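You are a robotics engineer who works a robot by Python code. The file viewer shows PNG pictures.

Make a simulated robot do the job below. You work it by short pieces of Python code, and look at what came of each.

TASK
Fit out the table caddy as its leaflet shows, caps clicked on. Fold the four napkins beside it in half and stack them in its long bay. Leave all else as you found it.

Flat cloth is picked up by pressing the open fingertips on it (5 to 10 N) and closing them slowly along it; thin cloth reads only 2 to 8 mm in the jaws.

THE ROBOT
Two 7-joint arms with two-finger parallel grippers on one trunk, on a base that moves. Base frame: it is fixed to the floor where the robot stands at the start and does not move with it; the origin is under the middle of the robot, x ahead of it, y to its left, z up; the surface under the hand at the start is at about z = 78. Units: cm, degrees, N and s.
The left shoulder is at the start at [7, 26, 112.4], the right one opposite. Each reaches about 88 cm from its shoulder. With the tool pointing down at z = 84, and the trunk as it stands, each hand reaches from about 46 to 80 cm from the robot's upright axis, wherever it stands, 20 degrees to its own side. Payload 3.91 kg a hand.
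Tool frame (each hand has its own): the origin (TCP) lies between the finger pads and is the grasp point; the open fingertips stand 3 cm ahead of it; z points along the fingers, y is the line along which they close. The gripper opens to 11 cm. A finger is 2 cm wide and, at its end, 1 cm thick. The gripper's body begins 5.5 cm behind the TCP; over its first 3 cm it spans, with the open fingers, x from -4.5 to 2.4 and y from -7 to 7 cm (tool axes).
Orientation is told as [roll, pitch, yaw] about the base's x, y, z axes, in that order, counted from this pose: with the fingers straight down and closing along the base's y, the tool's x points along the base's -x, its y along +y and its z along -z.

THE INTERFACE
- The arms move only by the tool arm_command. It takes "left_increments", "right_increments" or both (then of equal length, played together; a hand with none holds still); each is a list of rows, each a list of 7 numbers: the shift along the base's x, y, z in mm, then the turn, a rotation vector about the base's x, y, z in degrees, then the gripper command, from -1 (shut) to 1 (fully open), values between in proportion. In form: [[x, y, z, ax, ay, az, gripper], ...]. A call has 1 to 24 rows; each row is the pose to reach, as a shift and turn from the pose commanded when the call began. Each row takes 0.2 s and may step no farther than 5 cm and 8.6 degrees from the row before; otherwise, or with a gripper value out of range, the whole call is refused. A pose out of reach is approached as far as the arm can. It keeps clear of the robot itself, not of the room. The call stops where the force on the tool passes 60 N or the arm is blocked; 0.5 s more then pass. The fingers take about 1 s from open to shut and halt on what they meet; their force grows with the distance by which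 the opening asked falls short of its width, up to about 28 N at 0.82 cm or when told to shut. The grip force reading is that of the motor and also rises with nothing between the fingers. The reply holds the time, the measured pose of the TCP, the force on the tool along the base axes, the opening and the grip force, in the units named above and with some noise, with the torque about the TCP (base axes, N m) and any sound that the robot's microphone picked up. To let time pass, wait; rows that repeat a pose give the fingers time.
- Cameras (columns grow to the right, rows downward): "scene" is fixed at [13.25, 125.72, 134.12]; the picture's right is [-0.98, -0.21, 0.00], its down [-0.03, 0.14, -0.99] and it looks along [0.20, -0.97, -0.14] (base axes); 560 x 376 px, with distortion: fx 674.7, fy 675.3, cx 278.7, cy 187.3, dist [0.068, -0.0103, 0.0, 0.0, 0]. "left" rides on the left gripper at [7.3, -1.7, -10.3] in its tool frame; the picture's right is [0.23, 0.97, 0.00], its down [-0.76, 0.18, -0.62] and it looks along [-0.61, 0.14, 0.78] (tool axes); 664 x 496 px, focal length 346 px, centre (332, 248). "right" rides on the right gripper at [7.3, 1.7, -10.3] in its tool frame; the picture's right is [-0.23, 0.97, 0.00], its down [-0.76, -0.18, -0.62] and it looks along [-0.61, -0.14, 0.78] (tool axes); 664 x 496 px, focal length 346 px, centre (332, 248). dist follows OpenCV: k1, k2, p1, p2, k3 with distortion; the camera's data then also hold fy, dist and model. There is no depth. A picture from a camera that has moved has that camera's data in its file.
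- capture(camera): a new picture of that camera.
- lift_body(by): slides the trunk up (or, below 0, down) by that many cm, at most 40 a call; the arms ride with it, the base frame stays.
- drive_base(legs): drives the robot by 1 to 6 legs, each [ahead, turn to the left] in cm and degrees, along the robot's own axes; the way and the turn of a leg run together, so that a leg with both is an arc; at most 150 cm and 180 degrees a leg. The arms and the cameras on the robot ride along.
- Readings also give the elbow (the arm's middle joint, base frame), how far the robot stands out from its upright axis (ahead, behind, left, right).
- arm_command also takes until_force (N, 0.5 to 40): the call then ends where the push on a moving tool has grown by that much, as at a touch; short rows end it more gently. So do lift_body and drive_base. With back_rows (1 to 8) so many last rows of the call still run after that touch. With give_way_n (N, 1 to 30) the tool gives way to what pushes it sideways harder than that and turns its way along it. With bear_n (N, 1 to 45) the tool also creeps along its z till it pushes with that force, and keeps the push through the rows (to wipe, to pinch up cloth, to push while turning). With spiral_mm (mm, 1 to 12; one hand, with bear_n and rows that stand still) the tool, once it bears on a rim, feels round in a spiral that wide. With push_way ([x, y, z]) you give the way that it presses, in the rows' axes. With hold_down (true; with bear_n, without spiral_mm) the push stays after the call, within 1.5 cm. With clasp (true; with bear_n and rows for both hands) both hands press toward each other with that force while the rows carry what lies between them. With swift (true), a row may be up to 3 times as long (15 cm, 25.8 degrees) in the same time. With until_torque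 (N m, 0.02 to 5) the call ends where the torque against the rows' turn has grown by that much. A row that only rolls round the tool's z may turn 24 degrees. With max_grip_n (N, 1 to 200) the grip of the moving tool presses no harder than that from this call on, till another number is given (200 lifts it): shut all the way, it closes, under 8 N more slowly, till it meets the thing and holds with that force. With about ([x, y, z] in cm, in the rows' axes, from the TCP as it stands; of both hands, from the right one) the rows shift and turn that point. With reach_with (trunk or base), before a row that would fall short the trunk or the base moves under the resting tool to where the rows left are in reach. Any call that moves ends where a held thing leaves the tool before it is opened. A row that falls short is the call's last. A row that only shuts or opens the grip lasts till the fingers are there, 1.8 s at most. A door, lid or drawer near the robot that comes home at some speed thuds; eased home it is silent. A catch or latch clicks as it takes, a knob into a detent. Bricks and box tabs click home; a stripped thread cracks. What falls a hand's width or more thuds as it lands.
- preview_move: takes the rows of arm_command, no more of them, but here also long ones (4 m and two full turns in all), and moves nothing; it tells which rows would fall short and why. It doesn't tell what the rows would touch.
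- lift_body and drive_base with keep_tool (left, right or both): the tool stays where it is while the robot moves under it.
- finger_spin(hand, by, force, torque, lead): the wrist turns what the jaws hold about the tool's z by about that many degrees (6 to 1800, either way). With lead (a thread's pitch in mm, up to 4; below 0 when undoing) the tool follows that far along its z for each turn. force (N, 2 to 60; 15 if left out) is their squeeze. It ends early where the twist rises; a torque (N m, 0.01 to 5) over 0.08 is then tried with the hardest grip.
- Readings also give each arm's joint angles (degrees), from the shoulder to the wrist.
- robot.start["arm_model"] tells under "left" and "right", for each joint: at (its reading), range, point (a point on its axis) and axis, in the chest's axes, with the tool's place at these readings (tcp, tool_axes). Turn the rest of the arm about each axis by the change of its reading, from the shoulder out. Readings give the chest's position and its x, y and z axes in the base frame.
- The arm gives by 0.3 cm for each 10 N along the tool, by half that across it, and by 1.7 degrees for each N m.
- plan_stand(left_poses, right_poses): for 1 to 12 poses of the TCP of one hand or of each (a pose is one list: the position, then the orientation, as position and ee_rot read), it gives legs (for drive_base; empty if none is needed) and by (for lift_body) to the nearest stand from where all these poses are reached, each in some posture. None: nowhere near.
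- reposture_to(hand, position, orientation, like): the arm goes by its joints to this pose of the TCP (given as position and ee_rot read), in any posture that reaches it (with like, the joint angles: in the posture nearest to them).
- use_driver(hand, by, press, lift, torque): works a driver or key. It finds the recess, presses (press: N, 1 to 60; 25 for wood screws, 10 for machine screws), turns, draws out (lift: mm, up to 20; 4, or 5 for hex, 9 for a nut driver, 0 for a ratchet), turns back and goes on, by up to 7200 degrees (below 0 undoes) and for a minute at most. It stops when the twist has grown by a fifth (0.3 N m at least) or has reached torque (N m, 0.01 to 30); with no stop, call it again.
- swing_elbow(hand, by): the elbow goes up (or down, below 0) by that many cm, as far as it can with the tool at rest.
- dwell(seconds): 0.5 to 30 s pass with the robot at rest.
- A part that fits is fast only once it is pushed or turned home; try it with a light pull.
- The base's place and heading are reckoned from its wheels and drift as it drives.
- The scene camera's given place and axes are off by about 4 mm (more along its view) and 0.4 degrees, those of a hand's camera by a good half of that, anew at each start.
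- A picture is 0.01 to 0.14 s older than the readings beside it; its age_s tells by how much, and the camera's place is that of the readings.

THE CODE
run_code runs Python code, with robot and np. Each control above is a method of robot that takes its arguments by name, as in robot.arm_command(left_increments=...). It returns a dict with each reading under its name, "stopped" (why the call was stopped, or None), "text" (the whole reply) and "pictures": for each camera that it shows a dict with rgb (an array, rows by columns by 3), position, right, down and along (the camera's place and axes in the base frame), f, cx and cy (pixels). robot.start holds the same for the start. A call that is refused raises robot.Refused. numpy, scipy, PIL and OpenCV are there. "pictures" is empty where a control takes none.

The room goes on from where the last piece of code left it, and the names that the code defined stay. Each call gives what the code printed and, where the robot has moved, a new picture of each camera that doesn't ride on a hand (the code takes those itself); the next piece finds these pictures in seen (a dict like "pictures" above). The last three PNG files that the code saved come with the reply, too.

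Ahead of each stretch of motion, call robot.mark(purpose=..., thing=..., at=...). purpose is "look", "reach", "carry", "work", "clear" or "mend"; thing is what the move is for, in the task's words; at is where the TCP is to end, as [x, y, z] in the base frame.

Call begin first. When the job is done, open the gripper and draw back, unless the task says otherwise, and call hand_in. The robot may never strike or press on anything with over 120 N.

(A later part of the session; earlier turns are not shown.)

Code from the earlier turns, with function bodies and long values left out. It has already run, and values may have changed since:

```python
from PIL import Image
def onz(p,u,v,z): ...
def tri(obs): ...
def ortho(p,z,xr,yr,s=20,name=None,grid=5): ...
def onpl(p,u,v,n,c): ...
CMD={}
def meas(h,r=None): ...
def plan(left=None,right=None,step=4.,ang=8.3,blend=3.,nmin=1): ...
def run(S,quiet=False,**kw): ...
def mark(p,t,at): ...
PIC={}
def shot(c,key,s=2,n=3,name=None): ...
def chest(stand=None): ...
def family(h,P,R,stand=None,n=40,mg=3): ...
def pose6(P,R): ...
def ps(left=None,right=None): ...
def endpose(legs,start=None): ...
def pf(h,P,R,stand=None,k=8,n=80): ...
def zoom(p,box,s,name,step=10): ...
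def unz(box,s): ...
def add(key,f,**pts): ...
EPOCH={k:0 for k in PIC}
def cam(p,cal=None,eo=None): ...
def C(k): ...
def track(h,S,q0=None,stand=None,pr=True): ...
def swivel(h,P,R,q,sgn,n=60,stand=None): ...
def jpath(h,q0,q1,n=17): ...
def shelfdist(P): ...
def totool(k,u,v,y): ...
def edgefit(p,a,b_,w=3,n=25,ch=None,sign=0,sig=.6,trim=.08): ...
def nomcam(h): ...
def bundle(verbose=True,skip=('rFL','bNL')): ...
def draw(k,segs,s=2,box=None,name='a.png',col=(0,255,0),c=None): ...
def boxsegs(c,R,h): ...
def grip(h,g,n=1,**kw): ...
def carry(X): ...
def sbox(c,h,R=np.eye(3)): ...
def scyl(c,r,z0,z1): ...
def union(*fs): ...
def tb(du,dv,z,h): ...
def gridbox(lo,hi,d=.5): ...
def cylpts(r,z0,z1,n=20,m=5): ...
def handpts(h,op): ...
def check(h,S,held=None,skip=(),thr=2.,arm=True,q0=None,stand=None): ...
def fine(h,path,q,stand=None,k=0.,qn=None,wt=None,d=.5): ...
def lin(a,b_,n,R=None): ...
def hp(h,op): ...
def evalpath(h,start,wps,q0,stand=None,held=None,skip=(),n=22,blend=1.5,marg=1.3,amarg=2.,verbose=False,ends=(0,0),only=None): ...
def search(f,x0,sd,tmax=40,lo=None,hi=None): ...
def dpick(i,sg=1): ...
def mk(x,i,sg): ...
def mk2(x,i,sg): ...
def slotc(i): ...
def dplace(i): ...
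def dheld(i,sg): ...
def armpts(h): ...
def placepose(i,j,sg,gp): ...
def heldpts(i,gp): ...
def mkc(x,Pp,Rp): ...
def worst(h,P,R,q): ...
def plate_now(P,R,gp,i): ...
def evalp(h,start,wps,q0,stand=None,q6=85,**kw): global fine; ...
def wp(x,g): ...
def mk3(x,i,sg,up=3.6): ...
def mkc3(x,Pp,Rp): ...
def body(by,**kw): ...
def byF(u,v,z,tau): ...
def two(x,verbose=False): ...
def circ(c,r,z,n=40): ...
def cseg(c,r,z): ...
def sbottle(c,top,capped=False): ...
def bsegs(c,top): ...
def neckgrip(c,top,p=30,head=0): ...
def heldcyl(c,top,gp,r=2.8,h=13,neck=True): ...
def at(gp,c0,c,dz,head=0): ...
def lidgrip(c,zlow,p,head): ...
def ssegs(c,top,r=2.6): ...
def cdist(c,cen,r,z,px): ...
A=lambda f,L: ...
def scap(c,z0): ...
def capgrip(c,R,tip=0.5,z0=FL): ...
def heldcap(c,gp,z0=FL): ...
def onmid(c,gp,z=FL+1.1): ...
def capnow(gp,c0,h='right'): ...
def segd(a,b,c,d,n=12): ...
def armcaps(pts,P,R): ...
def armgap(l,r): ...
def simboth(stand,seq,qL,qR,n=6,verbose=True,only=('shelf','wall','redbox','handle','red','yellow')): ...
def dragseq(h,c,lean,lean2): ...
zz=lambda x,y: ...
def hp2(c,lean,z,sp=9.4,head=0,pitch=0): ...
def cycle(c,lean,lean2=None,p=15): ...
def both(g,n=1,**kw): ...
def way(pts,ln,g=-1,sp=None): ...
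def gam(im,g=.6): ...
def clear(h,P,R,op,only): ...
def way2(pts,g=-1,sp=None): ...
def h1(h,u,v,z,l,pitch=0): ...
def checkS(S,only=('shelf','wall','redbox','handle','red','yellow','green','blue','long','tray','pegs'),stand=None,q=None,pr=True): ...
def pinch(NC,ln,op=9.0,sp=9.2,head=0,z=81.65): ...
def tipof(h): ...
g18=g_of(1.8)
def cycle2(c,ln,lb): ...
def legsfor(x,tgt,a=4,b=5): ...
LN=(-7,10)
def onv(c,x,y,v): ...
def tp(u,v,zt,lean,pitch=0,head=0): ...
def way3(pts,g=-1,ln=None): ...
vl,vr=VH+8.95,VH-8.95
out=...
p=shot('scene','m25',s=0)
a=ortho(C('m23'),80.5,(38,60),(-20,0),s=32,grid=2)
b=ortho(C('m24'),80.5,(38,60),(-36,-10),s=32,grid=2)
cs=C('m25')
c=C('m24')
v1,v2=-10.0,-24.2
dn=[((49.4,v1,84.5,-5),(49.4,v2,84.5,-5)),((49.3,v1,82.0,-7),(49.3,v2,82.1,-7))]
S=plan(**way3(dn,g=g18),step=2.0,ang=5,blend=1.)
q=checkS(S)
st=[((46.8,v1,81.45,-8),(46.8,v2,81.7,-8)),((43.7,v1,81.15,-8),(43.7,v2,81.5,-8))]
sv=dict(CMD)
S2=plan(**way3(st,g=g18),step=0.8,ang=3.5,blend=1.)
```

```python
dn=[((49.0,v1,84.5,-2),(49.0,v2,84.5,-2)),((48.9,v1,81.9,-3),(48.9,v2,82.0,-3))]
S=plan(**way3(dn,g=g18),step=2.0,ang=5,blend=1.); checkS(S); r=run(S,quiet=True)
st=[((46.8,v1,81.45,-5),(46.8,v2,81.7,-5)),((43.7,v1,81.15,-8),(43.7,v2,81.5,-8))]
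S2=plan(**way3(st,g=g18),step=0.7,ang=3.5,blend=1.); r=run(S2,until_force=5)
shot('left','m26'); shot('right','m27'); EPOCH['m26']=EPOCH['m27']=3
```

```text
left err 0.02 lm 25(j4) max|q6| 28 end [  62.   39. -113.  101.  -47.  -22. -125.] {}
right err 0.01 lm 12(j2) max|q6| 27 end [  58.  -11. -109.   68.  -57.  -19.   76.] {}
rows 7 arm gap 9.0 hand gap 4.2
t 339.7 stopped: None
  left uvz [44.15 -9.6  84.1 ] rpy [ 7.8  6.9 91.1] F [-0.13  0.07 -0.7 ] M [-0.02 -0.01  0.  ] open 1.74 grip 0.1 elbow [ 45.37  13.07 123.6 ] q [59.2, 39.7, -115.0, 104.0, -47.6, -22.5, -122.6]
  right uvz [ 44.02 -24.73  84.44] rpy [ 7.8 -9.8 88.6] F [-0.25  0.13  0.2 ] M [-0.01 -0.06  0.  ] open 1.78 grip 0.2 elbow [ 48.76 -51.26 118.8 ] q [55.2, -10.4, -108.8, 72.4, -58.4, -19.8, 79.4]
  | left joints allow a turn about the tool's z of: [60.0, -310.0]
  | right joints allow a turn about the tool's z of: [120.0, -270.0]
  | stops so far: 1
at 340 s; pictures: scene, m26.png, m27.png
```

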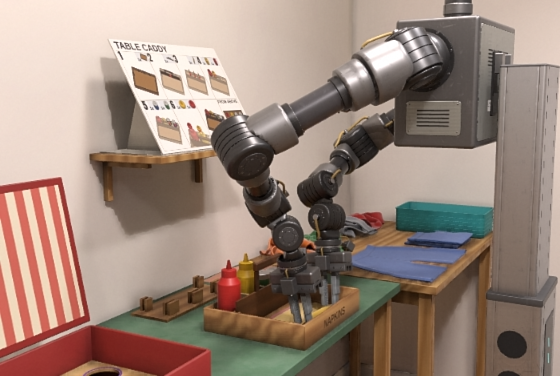

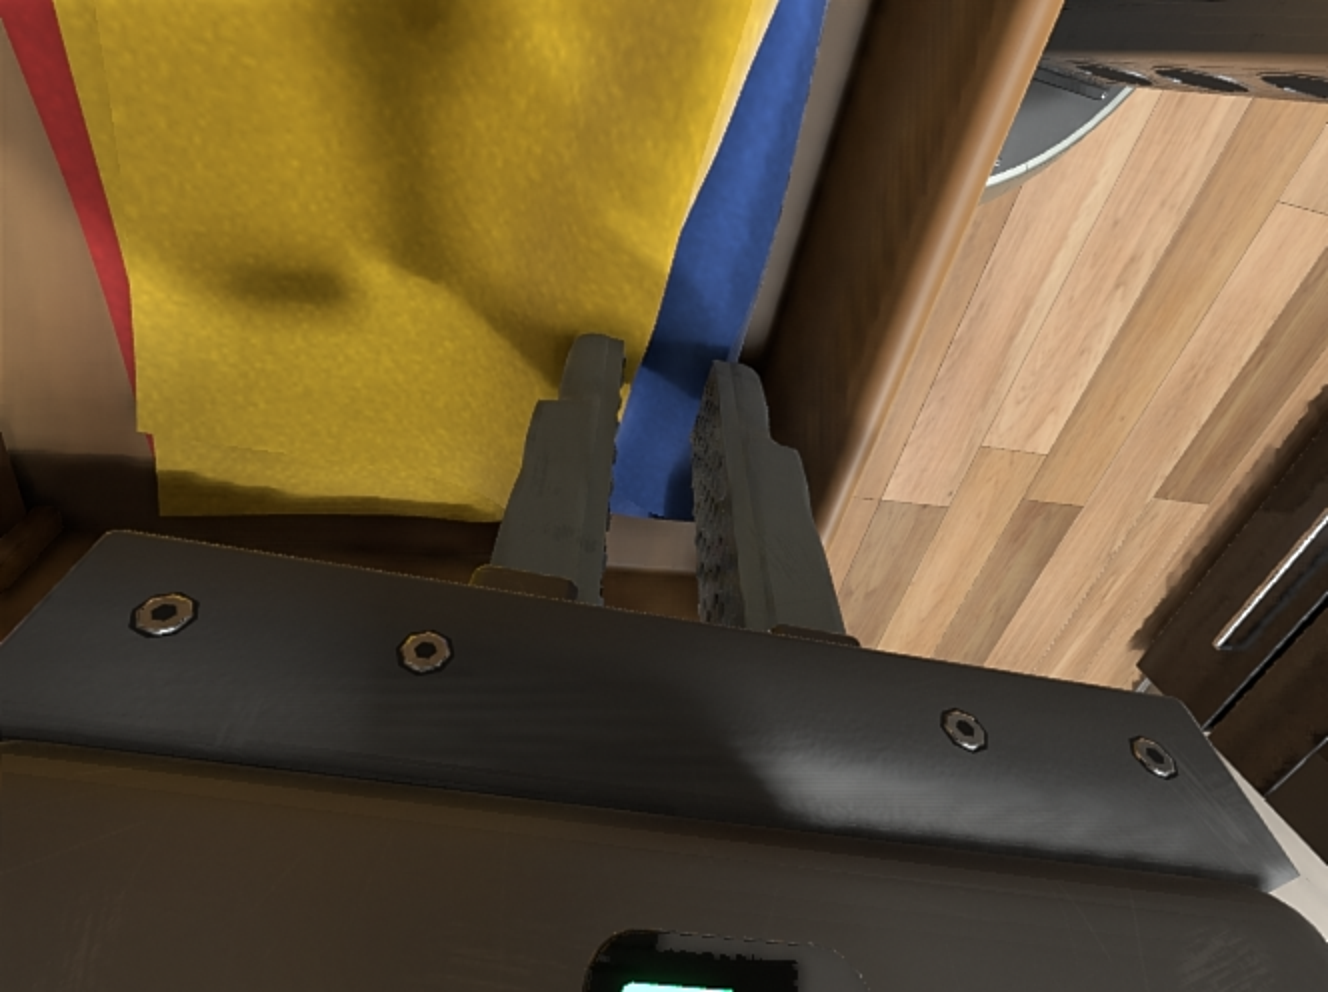

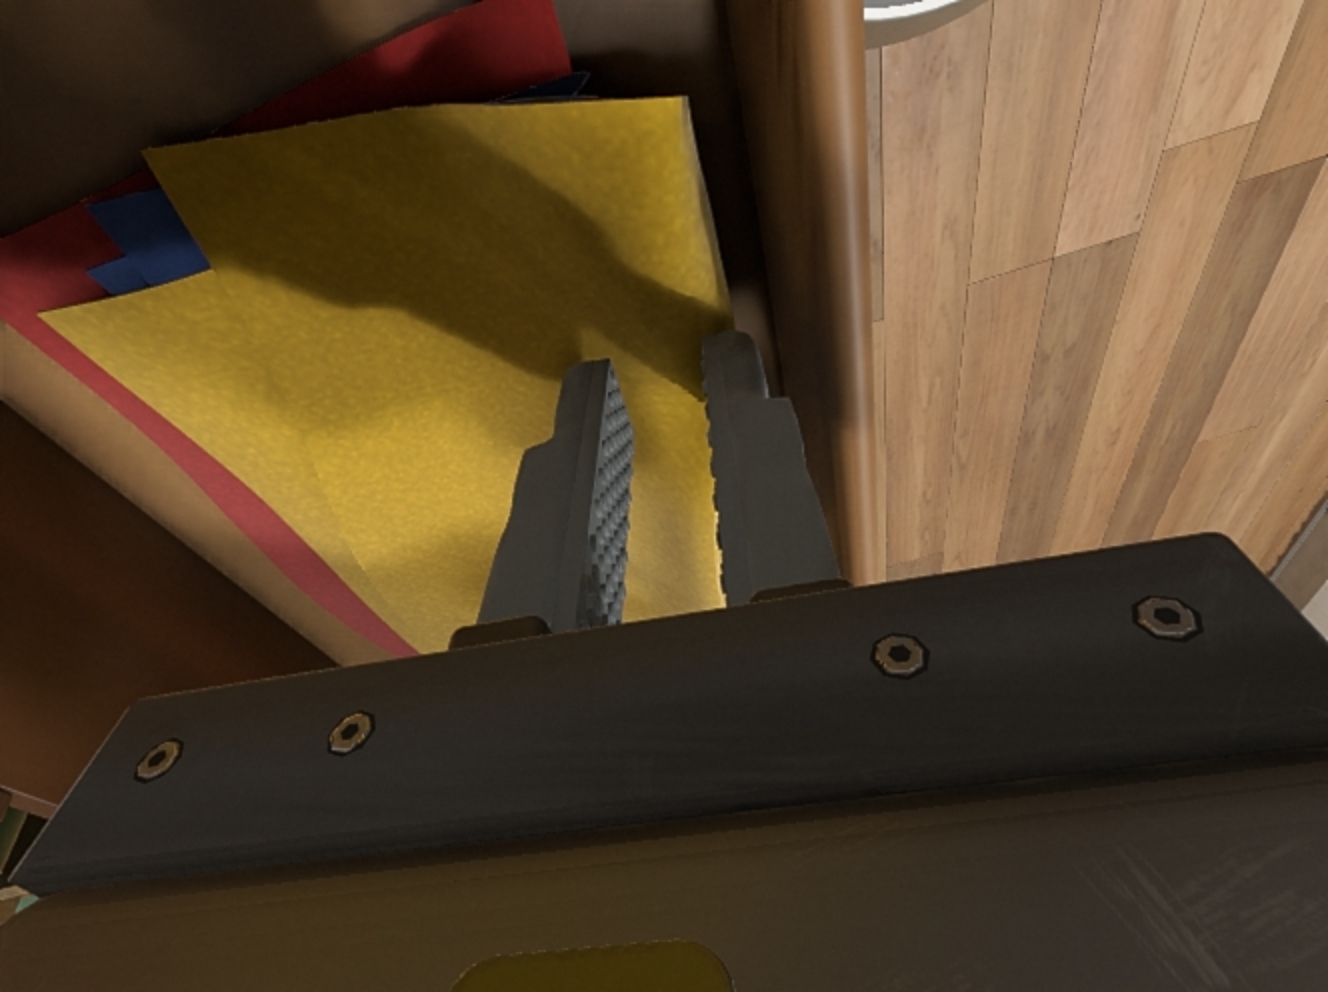

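```python
a=ortho(C('m26'),80.2,(38,60),(-20,0),s=32,grid=2); b=ortho(C('m27'),80.2,(38,60),(-36,-10),s=32,grid=2)
Image.fromarray(np.hstack([a,b])).save('o.png')
for nm,k,p in (('L top','m26',(137,431)),('L low','m26',(160,514)),('R low','m27',(37,315)),('R top','m27',(142,151)),('R fold','m27',(688,97))): print(nm,onz(C(k),*zz(*p),80.2).round(1))
```

```text
L top [54.6 -6.6 80.2]
L low [54.4 -4.4 80.2]
R low [ 54.9 -28.8  80.2]
R top [ 51.  -30.7  80.2]
R fold [ 41.9 -29.   80.2]
at 340 s; pictures: o.png
```

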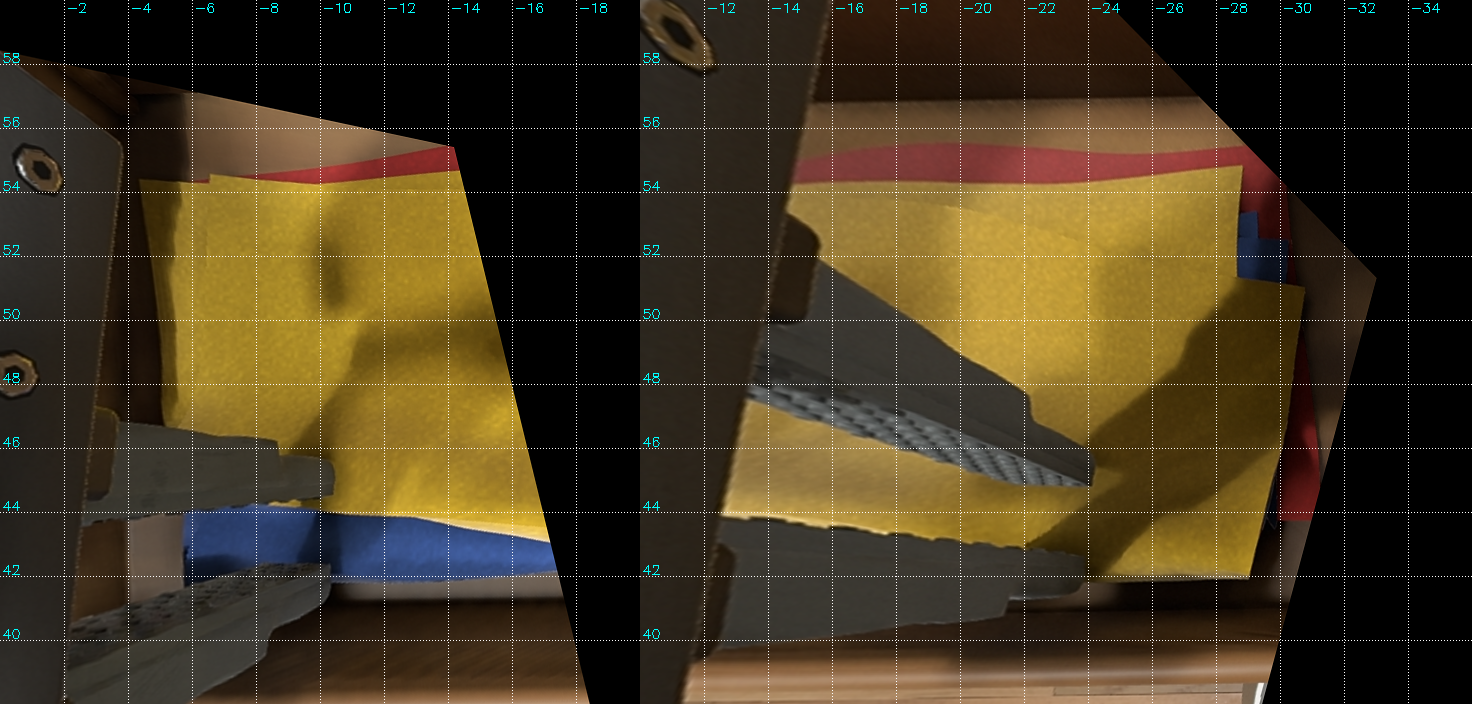

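```python
print(tri([(C('m24'),*zz(367,177)),(C('m27'),*zz(37,315)),(C('m22'),*zz(387,236))]))
print(tri([(C('m24'),*zz(405,151)),(C('m27'),*zz(85,271)),(C('m22'),*zz(420,216))]))
print(tri([(C('m24'),*zz(320,141)),(C('m22'),*zz(342,188))]))
for P in ((49.5,-27.6,80.4),(53.3,-27.2,80.2)):
    for pt in (8,12,16): print(P,pt,clear('right',*tp(*P,10,pt),0.,('handle','long','blue','green','tray')))
```

```text
(array([ 55.63, -28.47,  79.21]), [[0.3, 0.8], [0.2, -1.0], [-0.6, -0.3]])
(array([ 54.04, -28.99,  79.28]), [[-0.3, 0.0], [0.5, -0.9], [-0.1, 0.6]])
(array([ 56.58, -29.76,  78.9 ]), [[0.3, 0.3], [-0.3, -0.4]])
(49.5, -27.6, 80.4) 8 {}
(49.5, -27.6, 80.4) 12 {}
(49.5, -27.6, 80.4) 16 {}
(53.3, -27.2, 80.2) 8 {'body/handle': 1.2}
(53.3, -27.2, 80.2) 12 {'body/handle': 1.5}
(53.3, -27.2, 80.2) 16 {'body/handle': 1.9}
at 340 s; pictures: none, as the robot has not moved
```

```python
mark('mend','yellow napkin',tp(53.0,-27.2,80.2,10,12)[0])
L=[(*tp(44.0,v1,84.5,-7,-6),g18),(*tp(45.5,v1,88,-7,0),g18),(*tp(46.5,v1,90,-7,0),g18)]
R_=[(*tp(44.2,v2,83.3,10,-5),g18),(*tp(48.5,-27.3,83.0,10,8),-1),(*tp(49.2,-27.7,80.9,10,12),-1)]
S=plan(left=L,right=R_,step=1.5,ang=4,blend=1.); checkS(S); r=run(S)
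def mf(r,h='right'):
    return np.array(r.get(h+'_mean force',r[h+'_wrist_force']),float)
r=robot.dwell(seconds=0.5); F0=mf(r); print('F0',F0)
shot('right','m28'); EPOCH['m28']=3
```

```text
left err 0.02 lm 24(j4) max|q6| 30 end [  69.   44. -113.  120.  -55.  -29. -112.] {'fing/tray': 0.6}
right err 0.01 lm 13(j2) max|q6| 40 end [  57.   -6. -116.   82.  -50.  -40.   79.] {'fing/tray': 0.7}
rows 9 arm gap 9.0 hand gap 4.1
t 342.0 stopped: None
  left uvz [46.49 -9.55 93.  ] rpy [-0.4  7.2 90. ] F [-0.26 -0.19 -1.  ] M [-0.   -0.03  0.  ] open 1.74 grip 0.1 elbow [ 46.17  15.52 129.3 ] q [69.8, 44.4, -114.5, 120.6, -54.2, -29.4, -112.3]
  right uvz [ 48.57 -28.24  83.75] rpy [-12.2  -9.6  92.1] F [-0.16  0.16  0.  ] M [-0.02 -0.04  0.  ] open 0.0 grip 22.1 elbow [ 49.91 -54.26 119.1 ] q [57.2, -6.0, -115.6, 81.7, -50.3, -40.1, 79.3]
  | left joints allow a turn about the tool's z of: [60.0, -280.0]
  | right joints allow a turn about the tool's z of: [230.0, -270.0]
  | stops so far: 1
F0 [-0.14  0.26  0.24]
at 342 s; pictures: scene, m28.png
```

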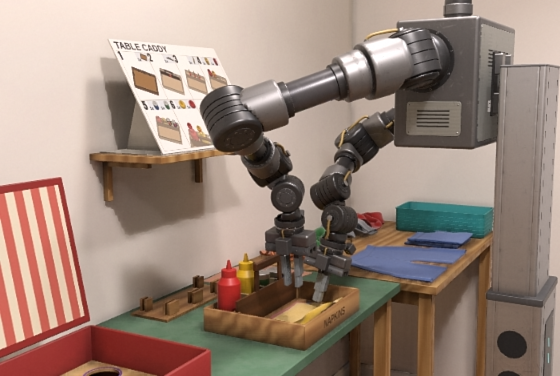

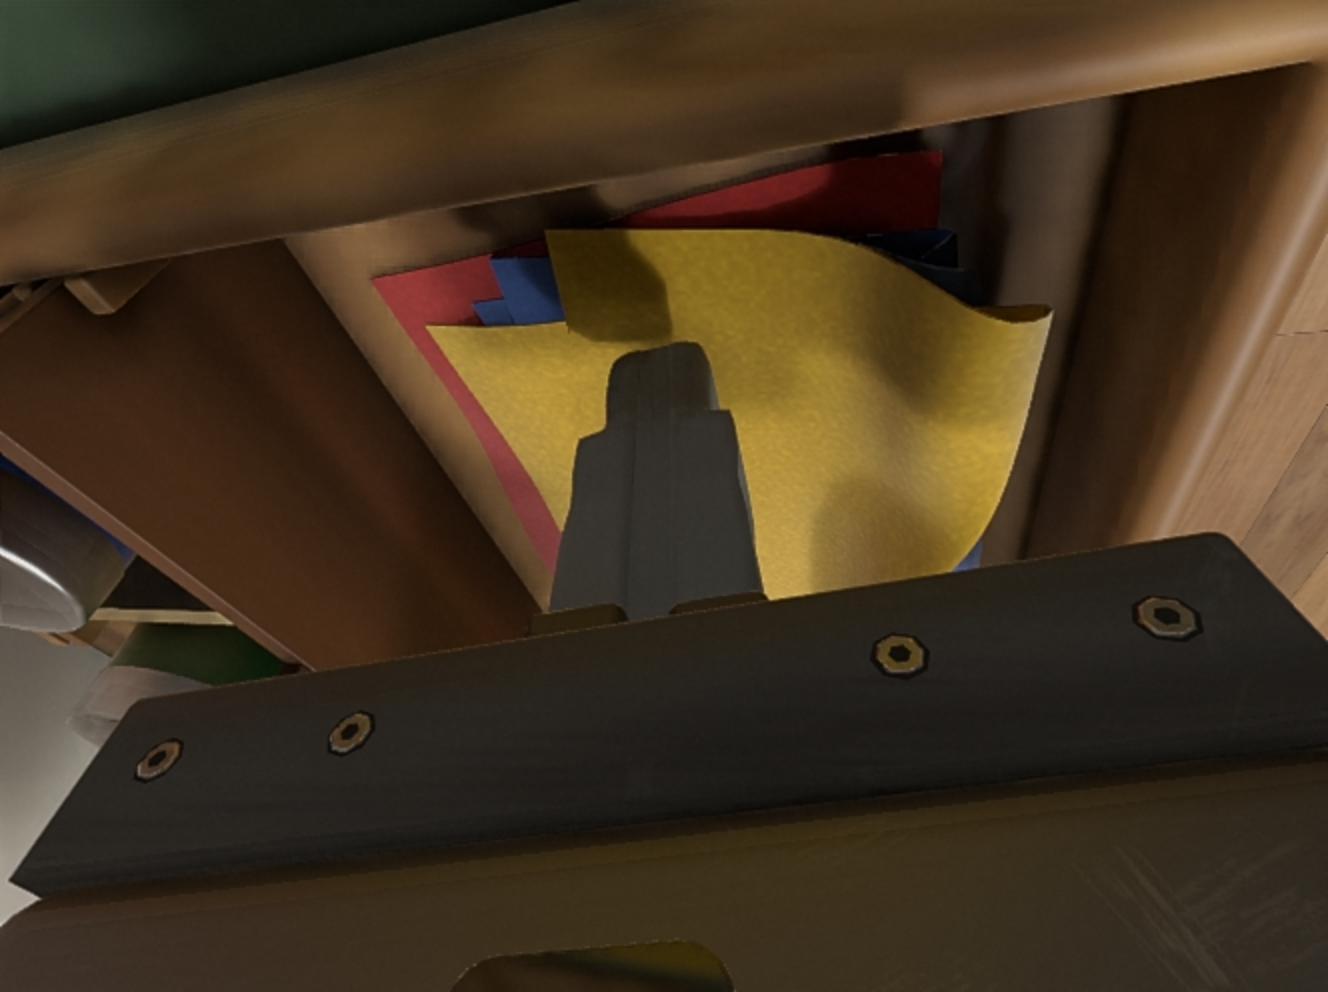

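```python
print(tri([(C('m27'),*zz(688,97)),(C('m28'),*zz(1052,310))]), tri([(C('m27'),*zz(142,151)),(C('m28'),*zz(544,230))]))
zt=80.9
for dz in (0.45,0.15,0.12,0.1,0.1,0.1,0.1,0.1,0.1):
    zt-=dz; P=tp(49.2,-27.7,zt,10,12)
    r=run({'right':[(*P,-1)]*4},quiet=True); F=mf(r); print(round(zt,2),meas('right')[0].round(2),F,r['right_wrist_force'])
    if F[2]-F0[2]>0.3: break
shot('right','m29'); EPOCH['m29']=3
```

```text
(array([ 42.22, -29.72,  82.41]), [[-1.2, 1.0], [1.5, -0.6]]) (array([ 51.46, -30.58,  79.43]), [[-0.4, 0.3], [0.3, -0.2]])
80.45 [ 48.54 -28.24  83.36] [0.03 0.01 0.16] [0.0, 0.0, 0.2]
80.3 [ 48.56 -28.23  83.22] [0.07 0.09 0.11] [0.1, 0.2, 0.1]
80.18 [ 48.57 -28.21  83.11] [0.15 0.2  0.03] [0.1, 0.3, 0.2]
80.08 [ 48.57 -28.19  82.99] [0.01 0.19 0.12] [0.0, 0.2, 0.1]
79.98 [ 48.5  -28.23  82.88] [0.01 0.11 0.28] [-0.1, 0.1, 0.4]
79.88 [ 48.56 -28.23  82.82] [-0.04  0.09  0.19] [-0.1, 0.1, 0.2]
79.78 [ 48.59 -28.22  82.69] [-0.11  0.04  0.2 ] [-0.1, 0.2, 0.3]
79.68 [ 48.52 -28.25  82.58] [-0.12  0.13  0.49] [0.0, 0.1, 0.5]
79.58 [ 48.53 -28.23  82.5 ] [0.05 0.06 1.34] [0.0, 0.0, 1.5]
at 351 s; pictures: scene, m29.png
```

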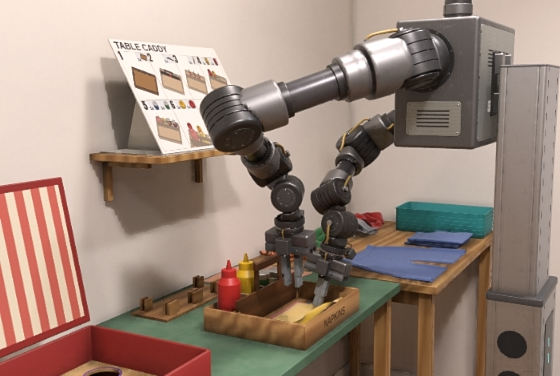

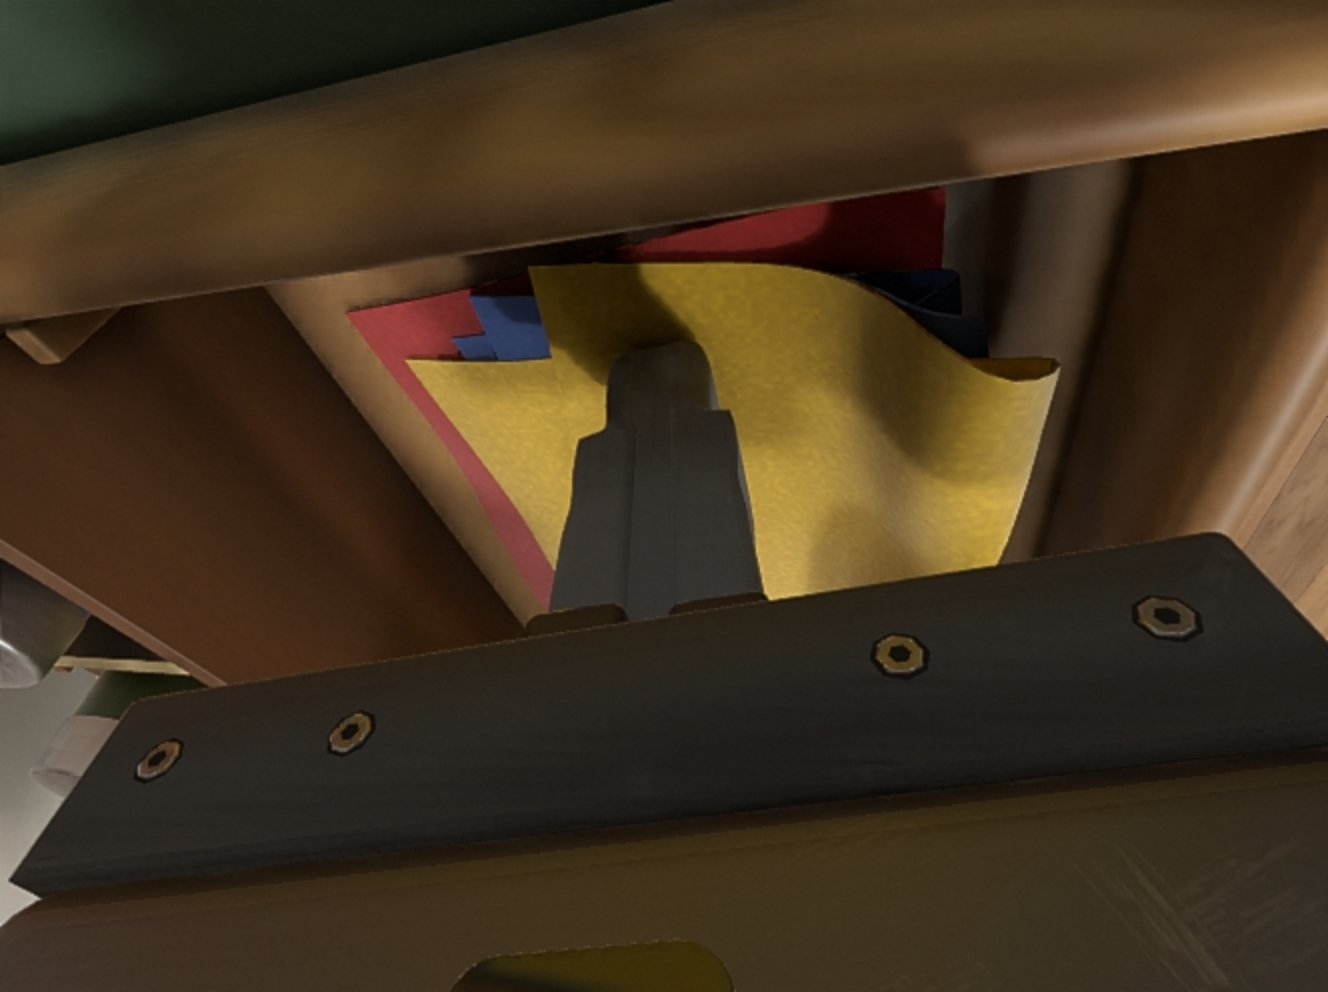

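```python
zt=79.66
S={'right':[(*tp(49.2+d,-27.7+d*0.15,zt,10,12),-1) for d in (0,0.2,0.4,0.6,0.8,1.0,1.2,1.2,1.2)]}
r=run(S); print(mf(r))
shot('right','m30'); EPOCH['m30']=3
a=ortho(C('m29'),79.5,(38,60),(-34,-18),s=36,grid=2); b=ortho(C('m30'),79.5,(38,60),(-34,-18),s=36,grid=2)
Image.fromarray(np.hstack([a,b])).save('o.png')
```

```text
t 352.4 stopped: None
  right uvz [ 49.74 -28.06  82.55] rpy [-12.2  -9.6  92.1] F [-0.35  0.1   0.3 ] M [-0.03 -0.05  0.  ] open 0.0 grip 22.1 elbow [ 49.53 -54.06 118.8 ] q [56.5, -6.3, -116.0, 77.5, -47.4, -38.0, 75.5]
  | right joints allow a turn about the tool's z of: [220.0, -270.0]
  | stops so far: 1
[-0.26  0.31  0.22]
at 352 s; pictures: scene, m30.png, o.png
```

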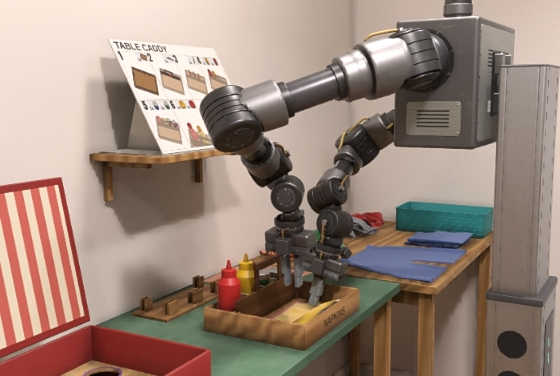

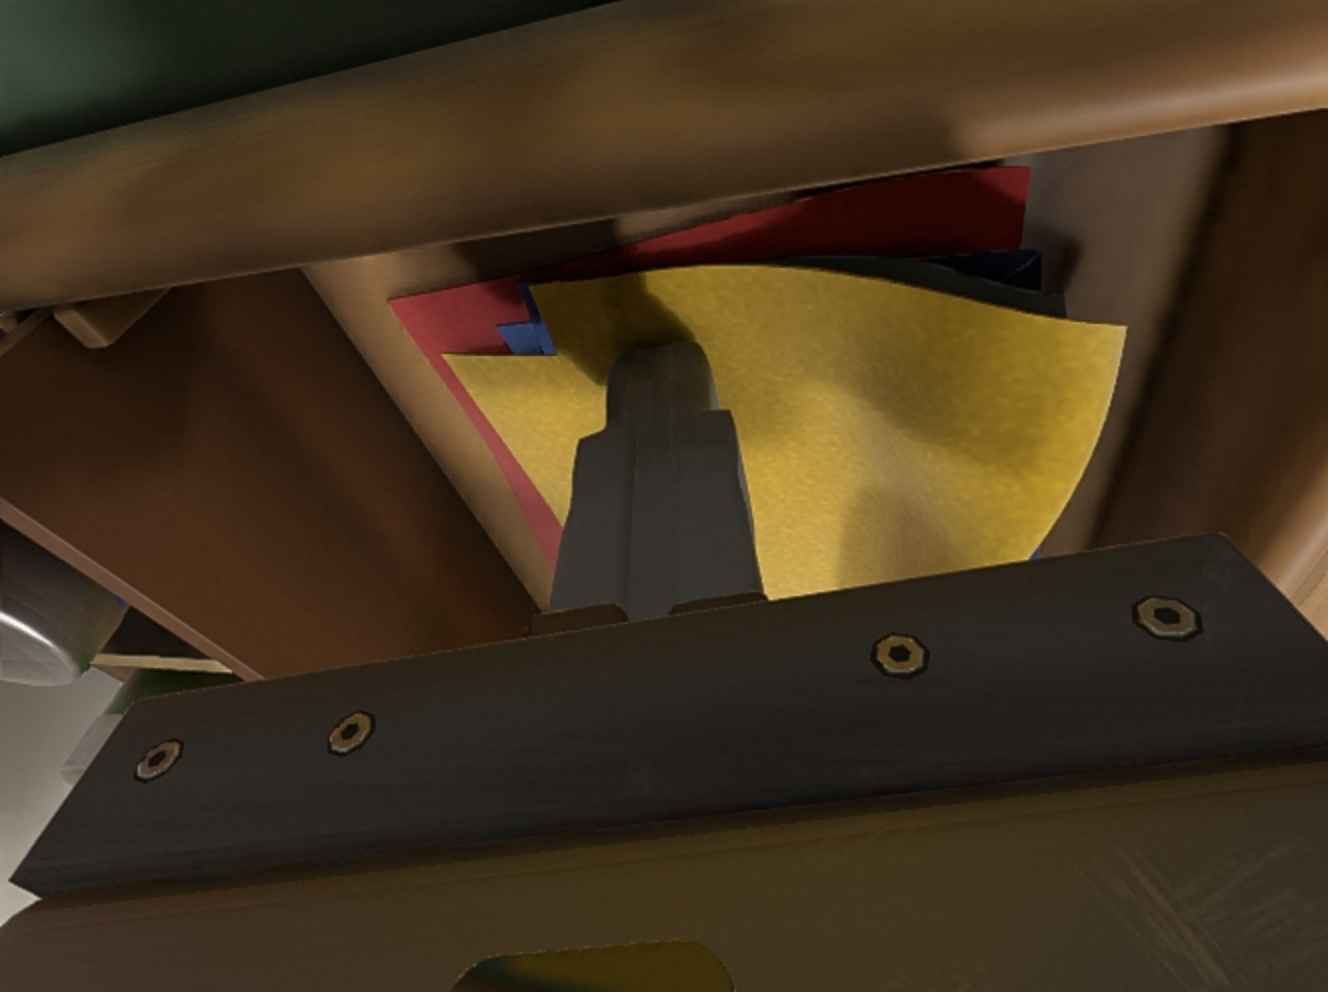

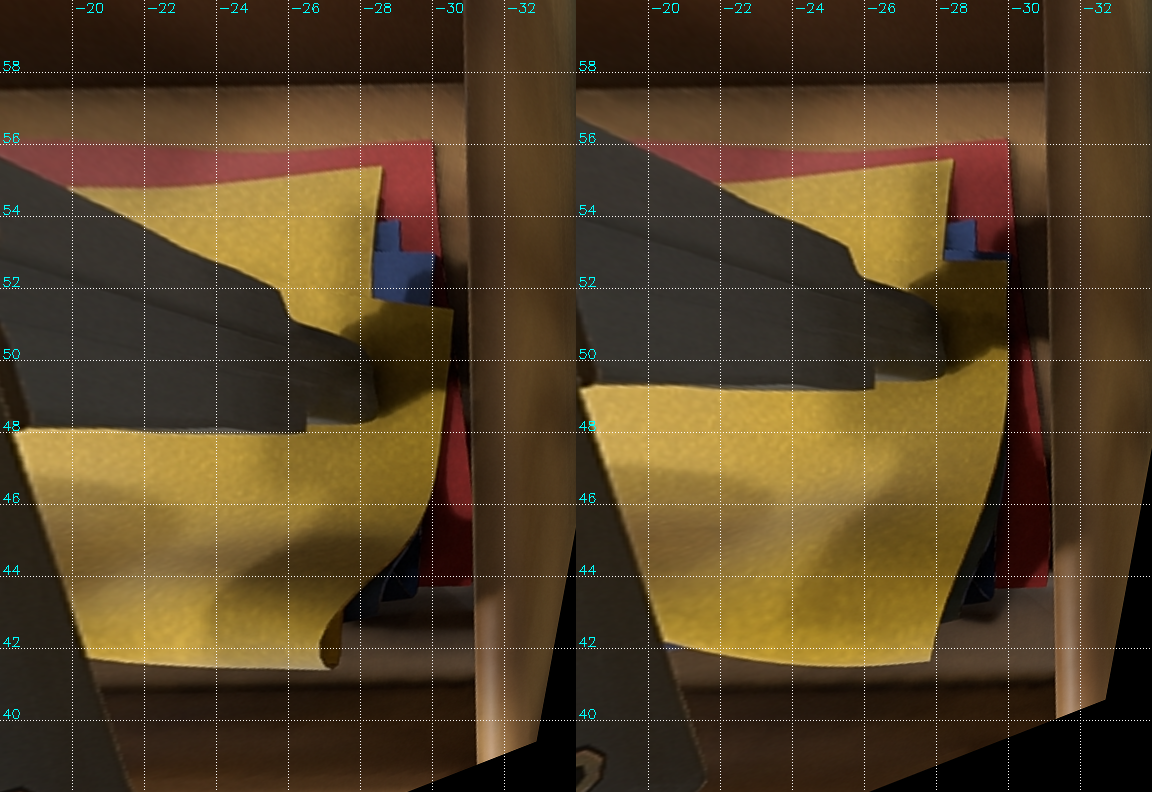

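```python
S={'right':[(*tp(50.4+d,-27.52+d*0.2,zt-0.02*d,10,12),-1) for d in list(np.linspace(0,2.3,10)[1:])+[2.3,2.3]]}
r=run(S); print(mf(r))
shot('right','m31'); shot('left','m32'); EPOCH['m31']=EPOCH['m32']=3
a=ortho(C('m32'),79.5,(38,60),(-20,0),s=36,grid=2); b=ortho(C('m31'),79.5,(38,60),(-34,-14),s=36,grid=2)
Image.fromarray(np.hstack([a,b])).save('o.png')
```

```text
t 354.7 stopped: None
  right uvz [ 52.09 -27.6   82.52] rpy [-12.1  -9.6  92.1] F [-0.7  -0.11  0.7 ] M [-0.01 -0.06  0.  ] open 0.0 grip 21.3 elbow [ 49.93 -53.31 119.5 ] q [57.8, -7.4, -116.5, 73.1, -46.1, -34.0, 73.5]
  | right joints allow a turn about the tool's z of: [210.0, -270.0]
  | stops so far: 1
[-0.51  0.2   0.64]
at 355 s; pictures: scene, m31.png, m32.png, o.png
```

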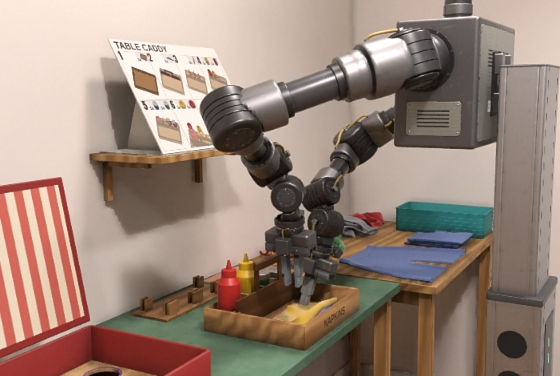

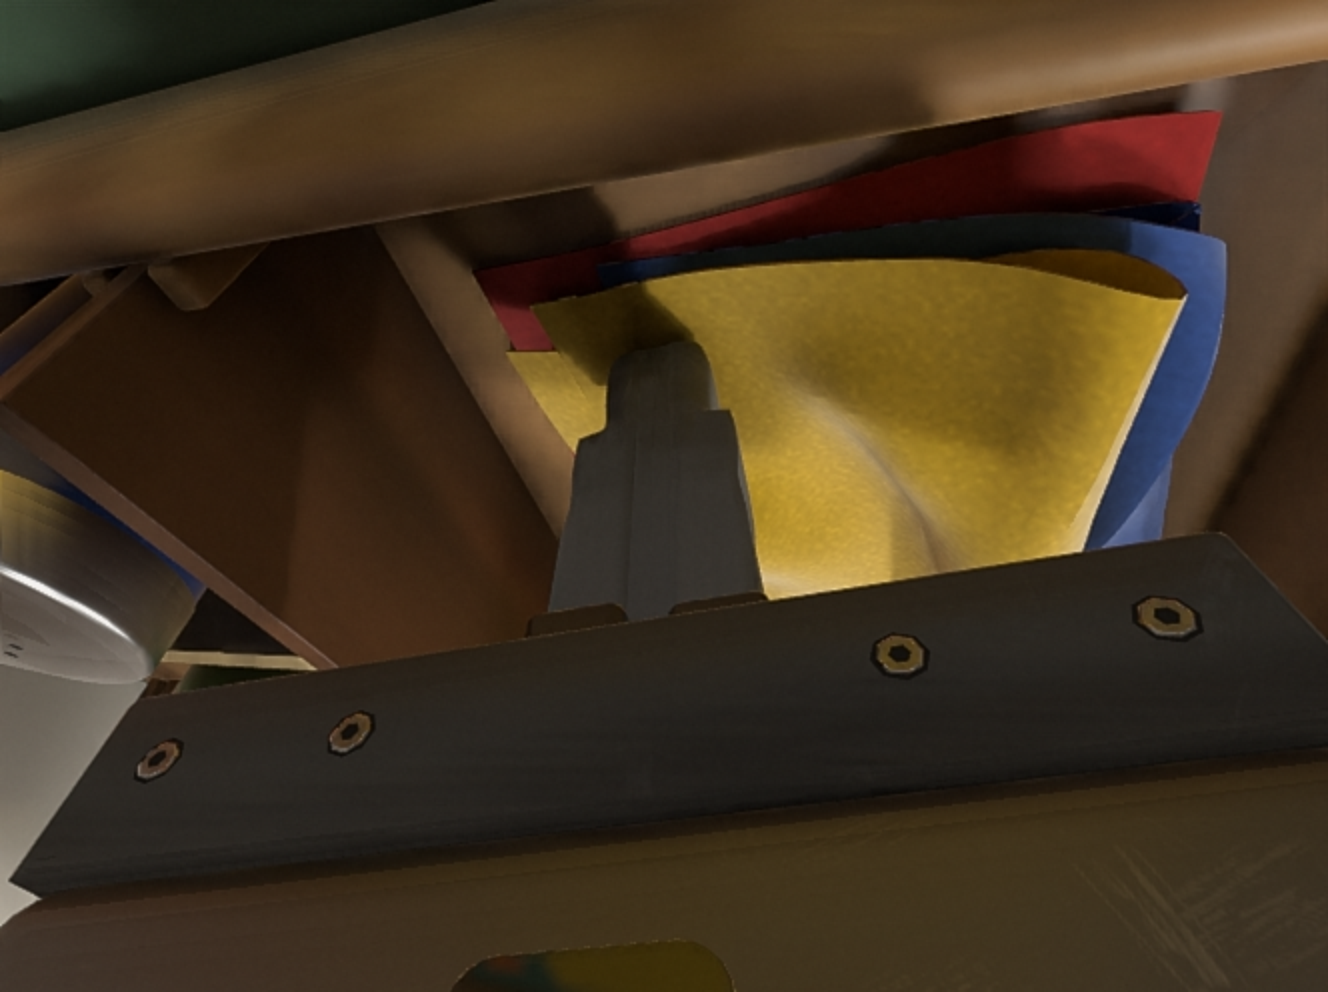

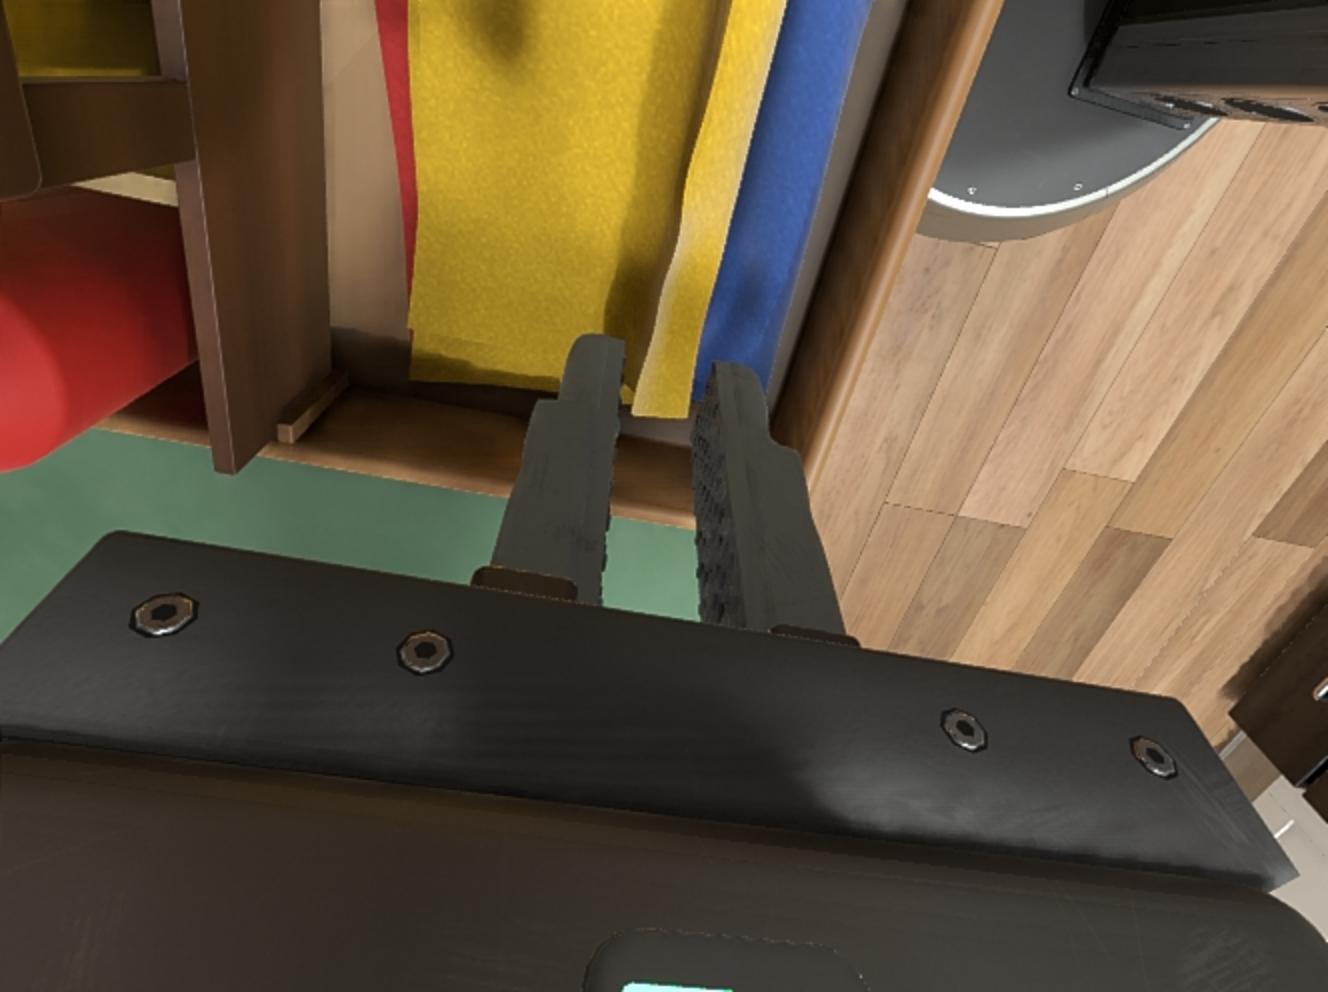

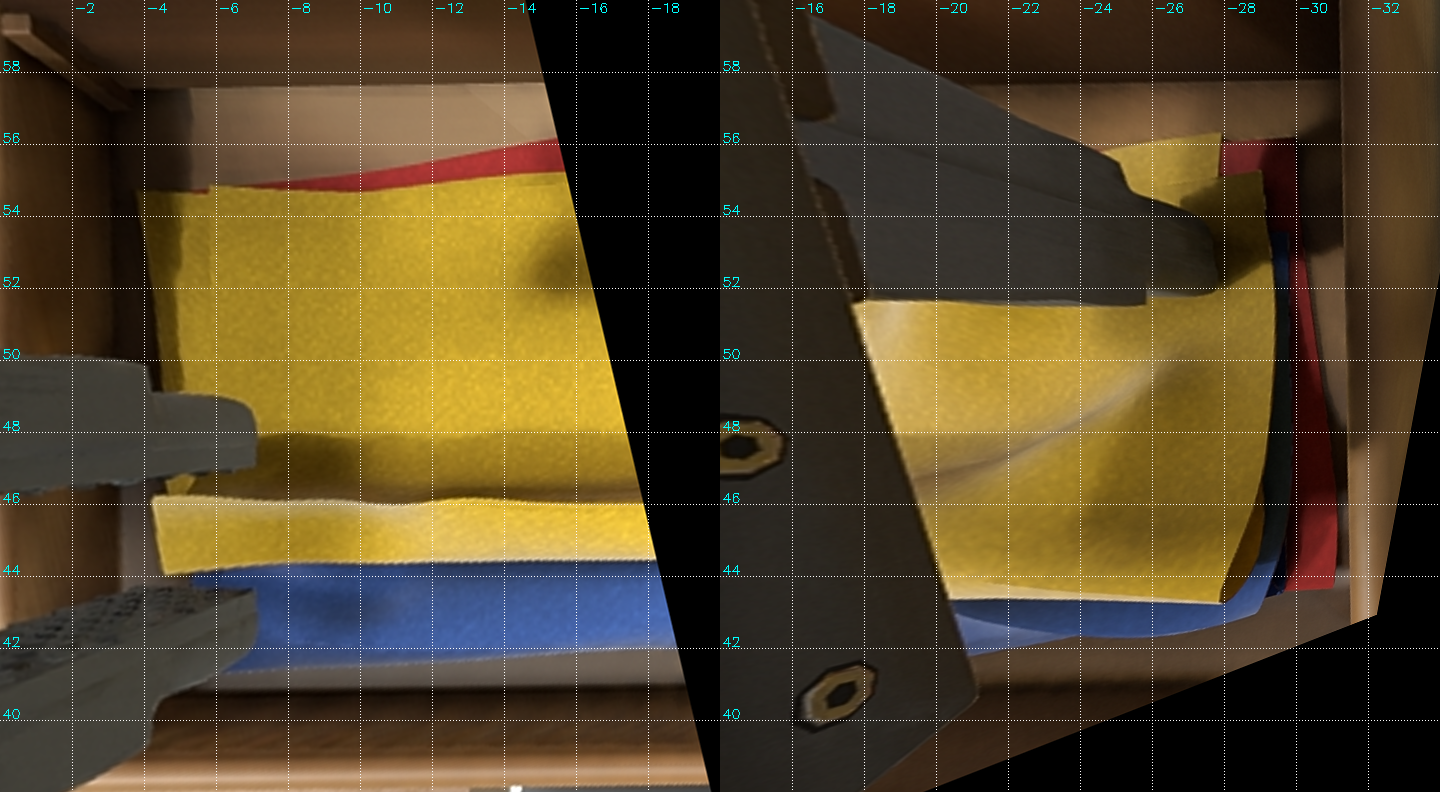

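```python
v1=-10.5
mark('work','yellow napkin',tp(44.4,v1,79.9,-7,0)[0])
S=plan(left=[(*tp(47.8,v1,84.5,-7,0),g18),(*tp(47.3,v1,82.6,-7,0),g18)],step=2.0,blend=1.); checkS(S); r=run(S,quiet=True)
S=plan(left=[(*tp(u,v1,z,-7,0),g18) for u,z in ((46.6,81.85),(45.7,81.35),(44.9,80.65),(44.4,80.0),(44.3,79.75))],step=0.4,blend=0.3); checkS(S)
r=run(S,until_force=2.5)
shot('left','m33'); EPOCH['m33']=3
a=ortho(C('m33'),79.7,(38,60),(-20,0),s=36,grid=2,name='o.png')
p=shot('scene','m34',s=0); zoom(p,(220,220,380,350),6,'z.png')
```

```text
left err 0.01 lm 25(j4) max|q6| 29 end [  62.   40. -115.  107.  -45.  -29. -123.] {}
right err 0.00 lm 16(j2) max|q6| 34 end [  58.   -7. -117.   73.  -46.  -34.   73.] {'body/handle': 1.8}
rows 6 arm gap 11.9 hand gap 7.9
left err 0.00 lm 31(j3) max|q6| 32 end [  56.   40. -116.  106.  -40.  -32. -127.] {'fing/tray': 0.8}
right err 0.00 lm 16(j2) max|q6| 34 end [  58.   -7. -117.   73.  -46.  -34.   73.] {'body/handle': 1.8}
rows 13 arm gap 11.9 hand gap 6.8
t 359.1 stopped: None
  left uvz [ 44.33 -10.15  82.84] rpy [-0.3  7.2 90.1] F [ 0.35 -0.1  -0.2 ] M [-0.03  0.01  0.  ] open 1.74 grip 0.1 elbow [ 44.05  13.59 122.4 ] q [56.1, 40.6, -115.6, 105.9, -40.0, -32.7, -127.0]
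  | left joints allow a turn about the tool's z of: [50.0, -320.0]
  | stops so far: 1
at 359 s; pictures: scene, m33.png, o.png, z.png
```

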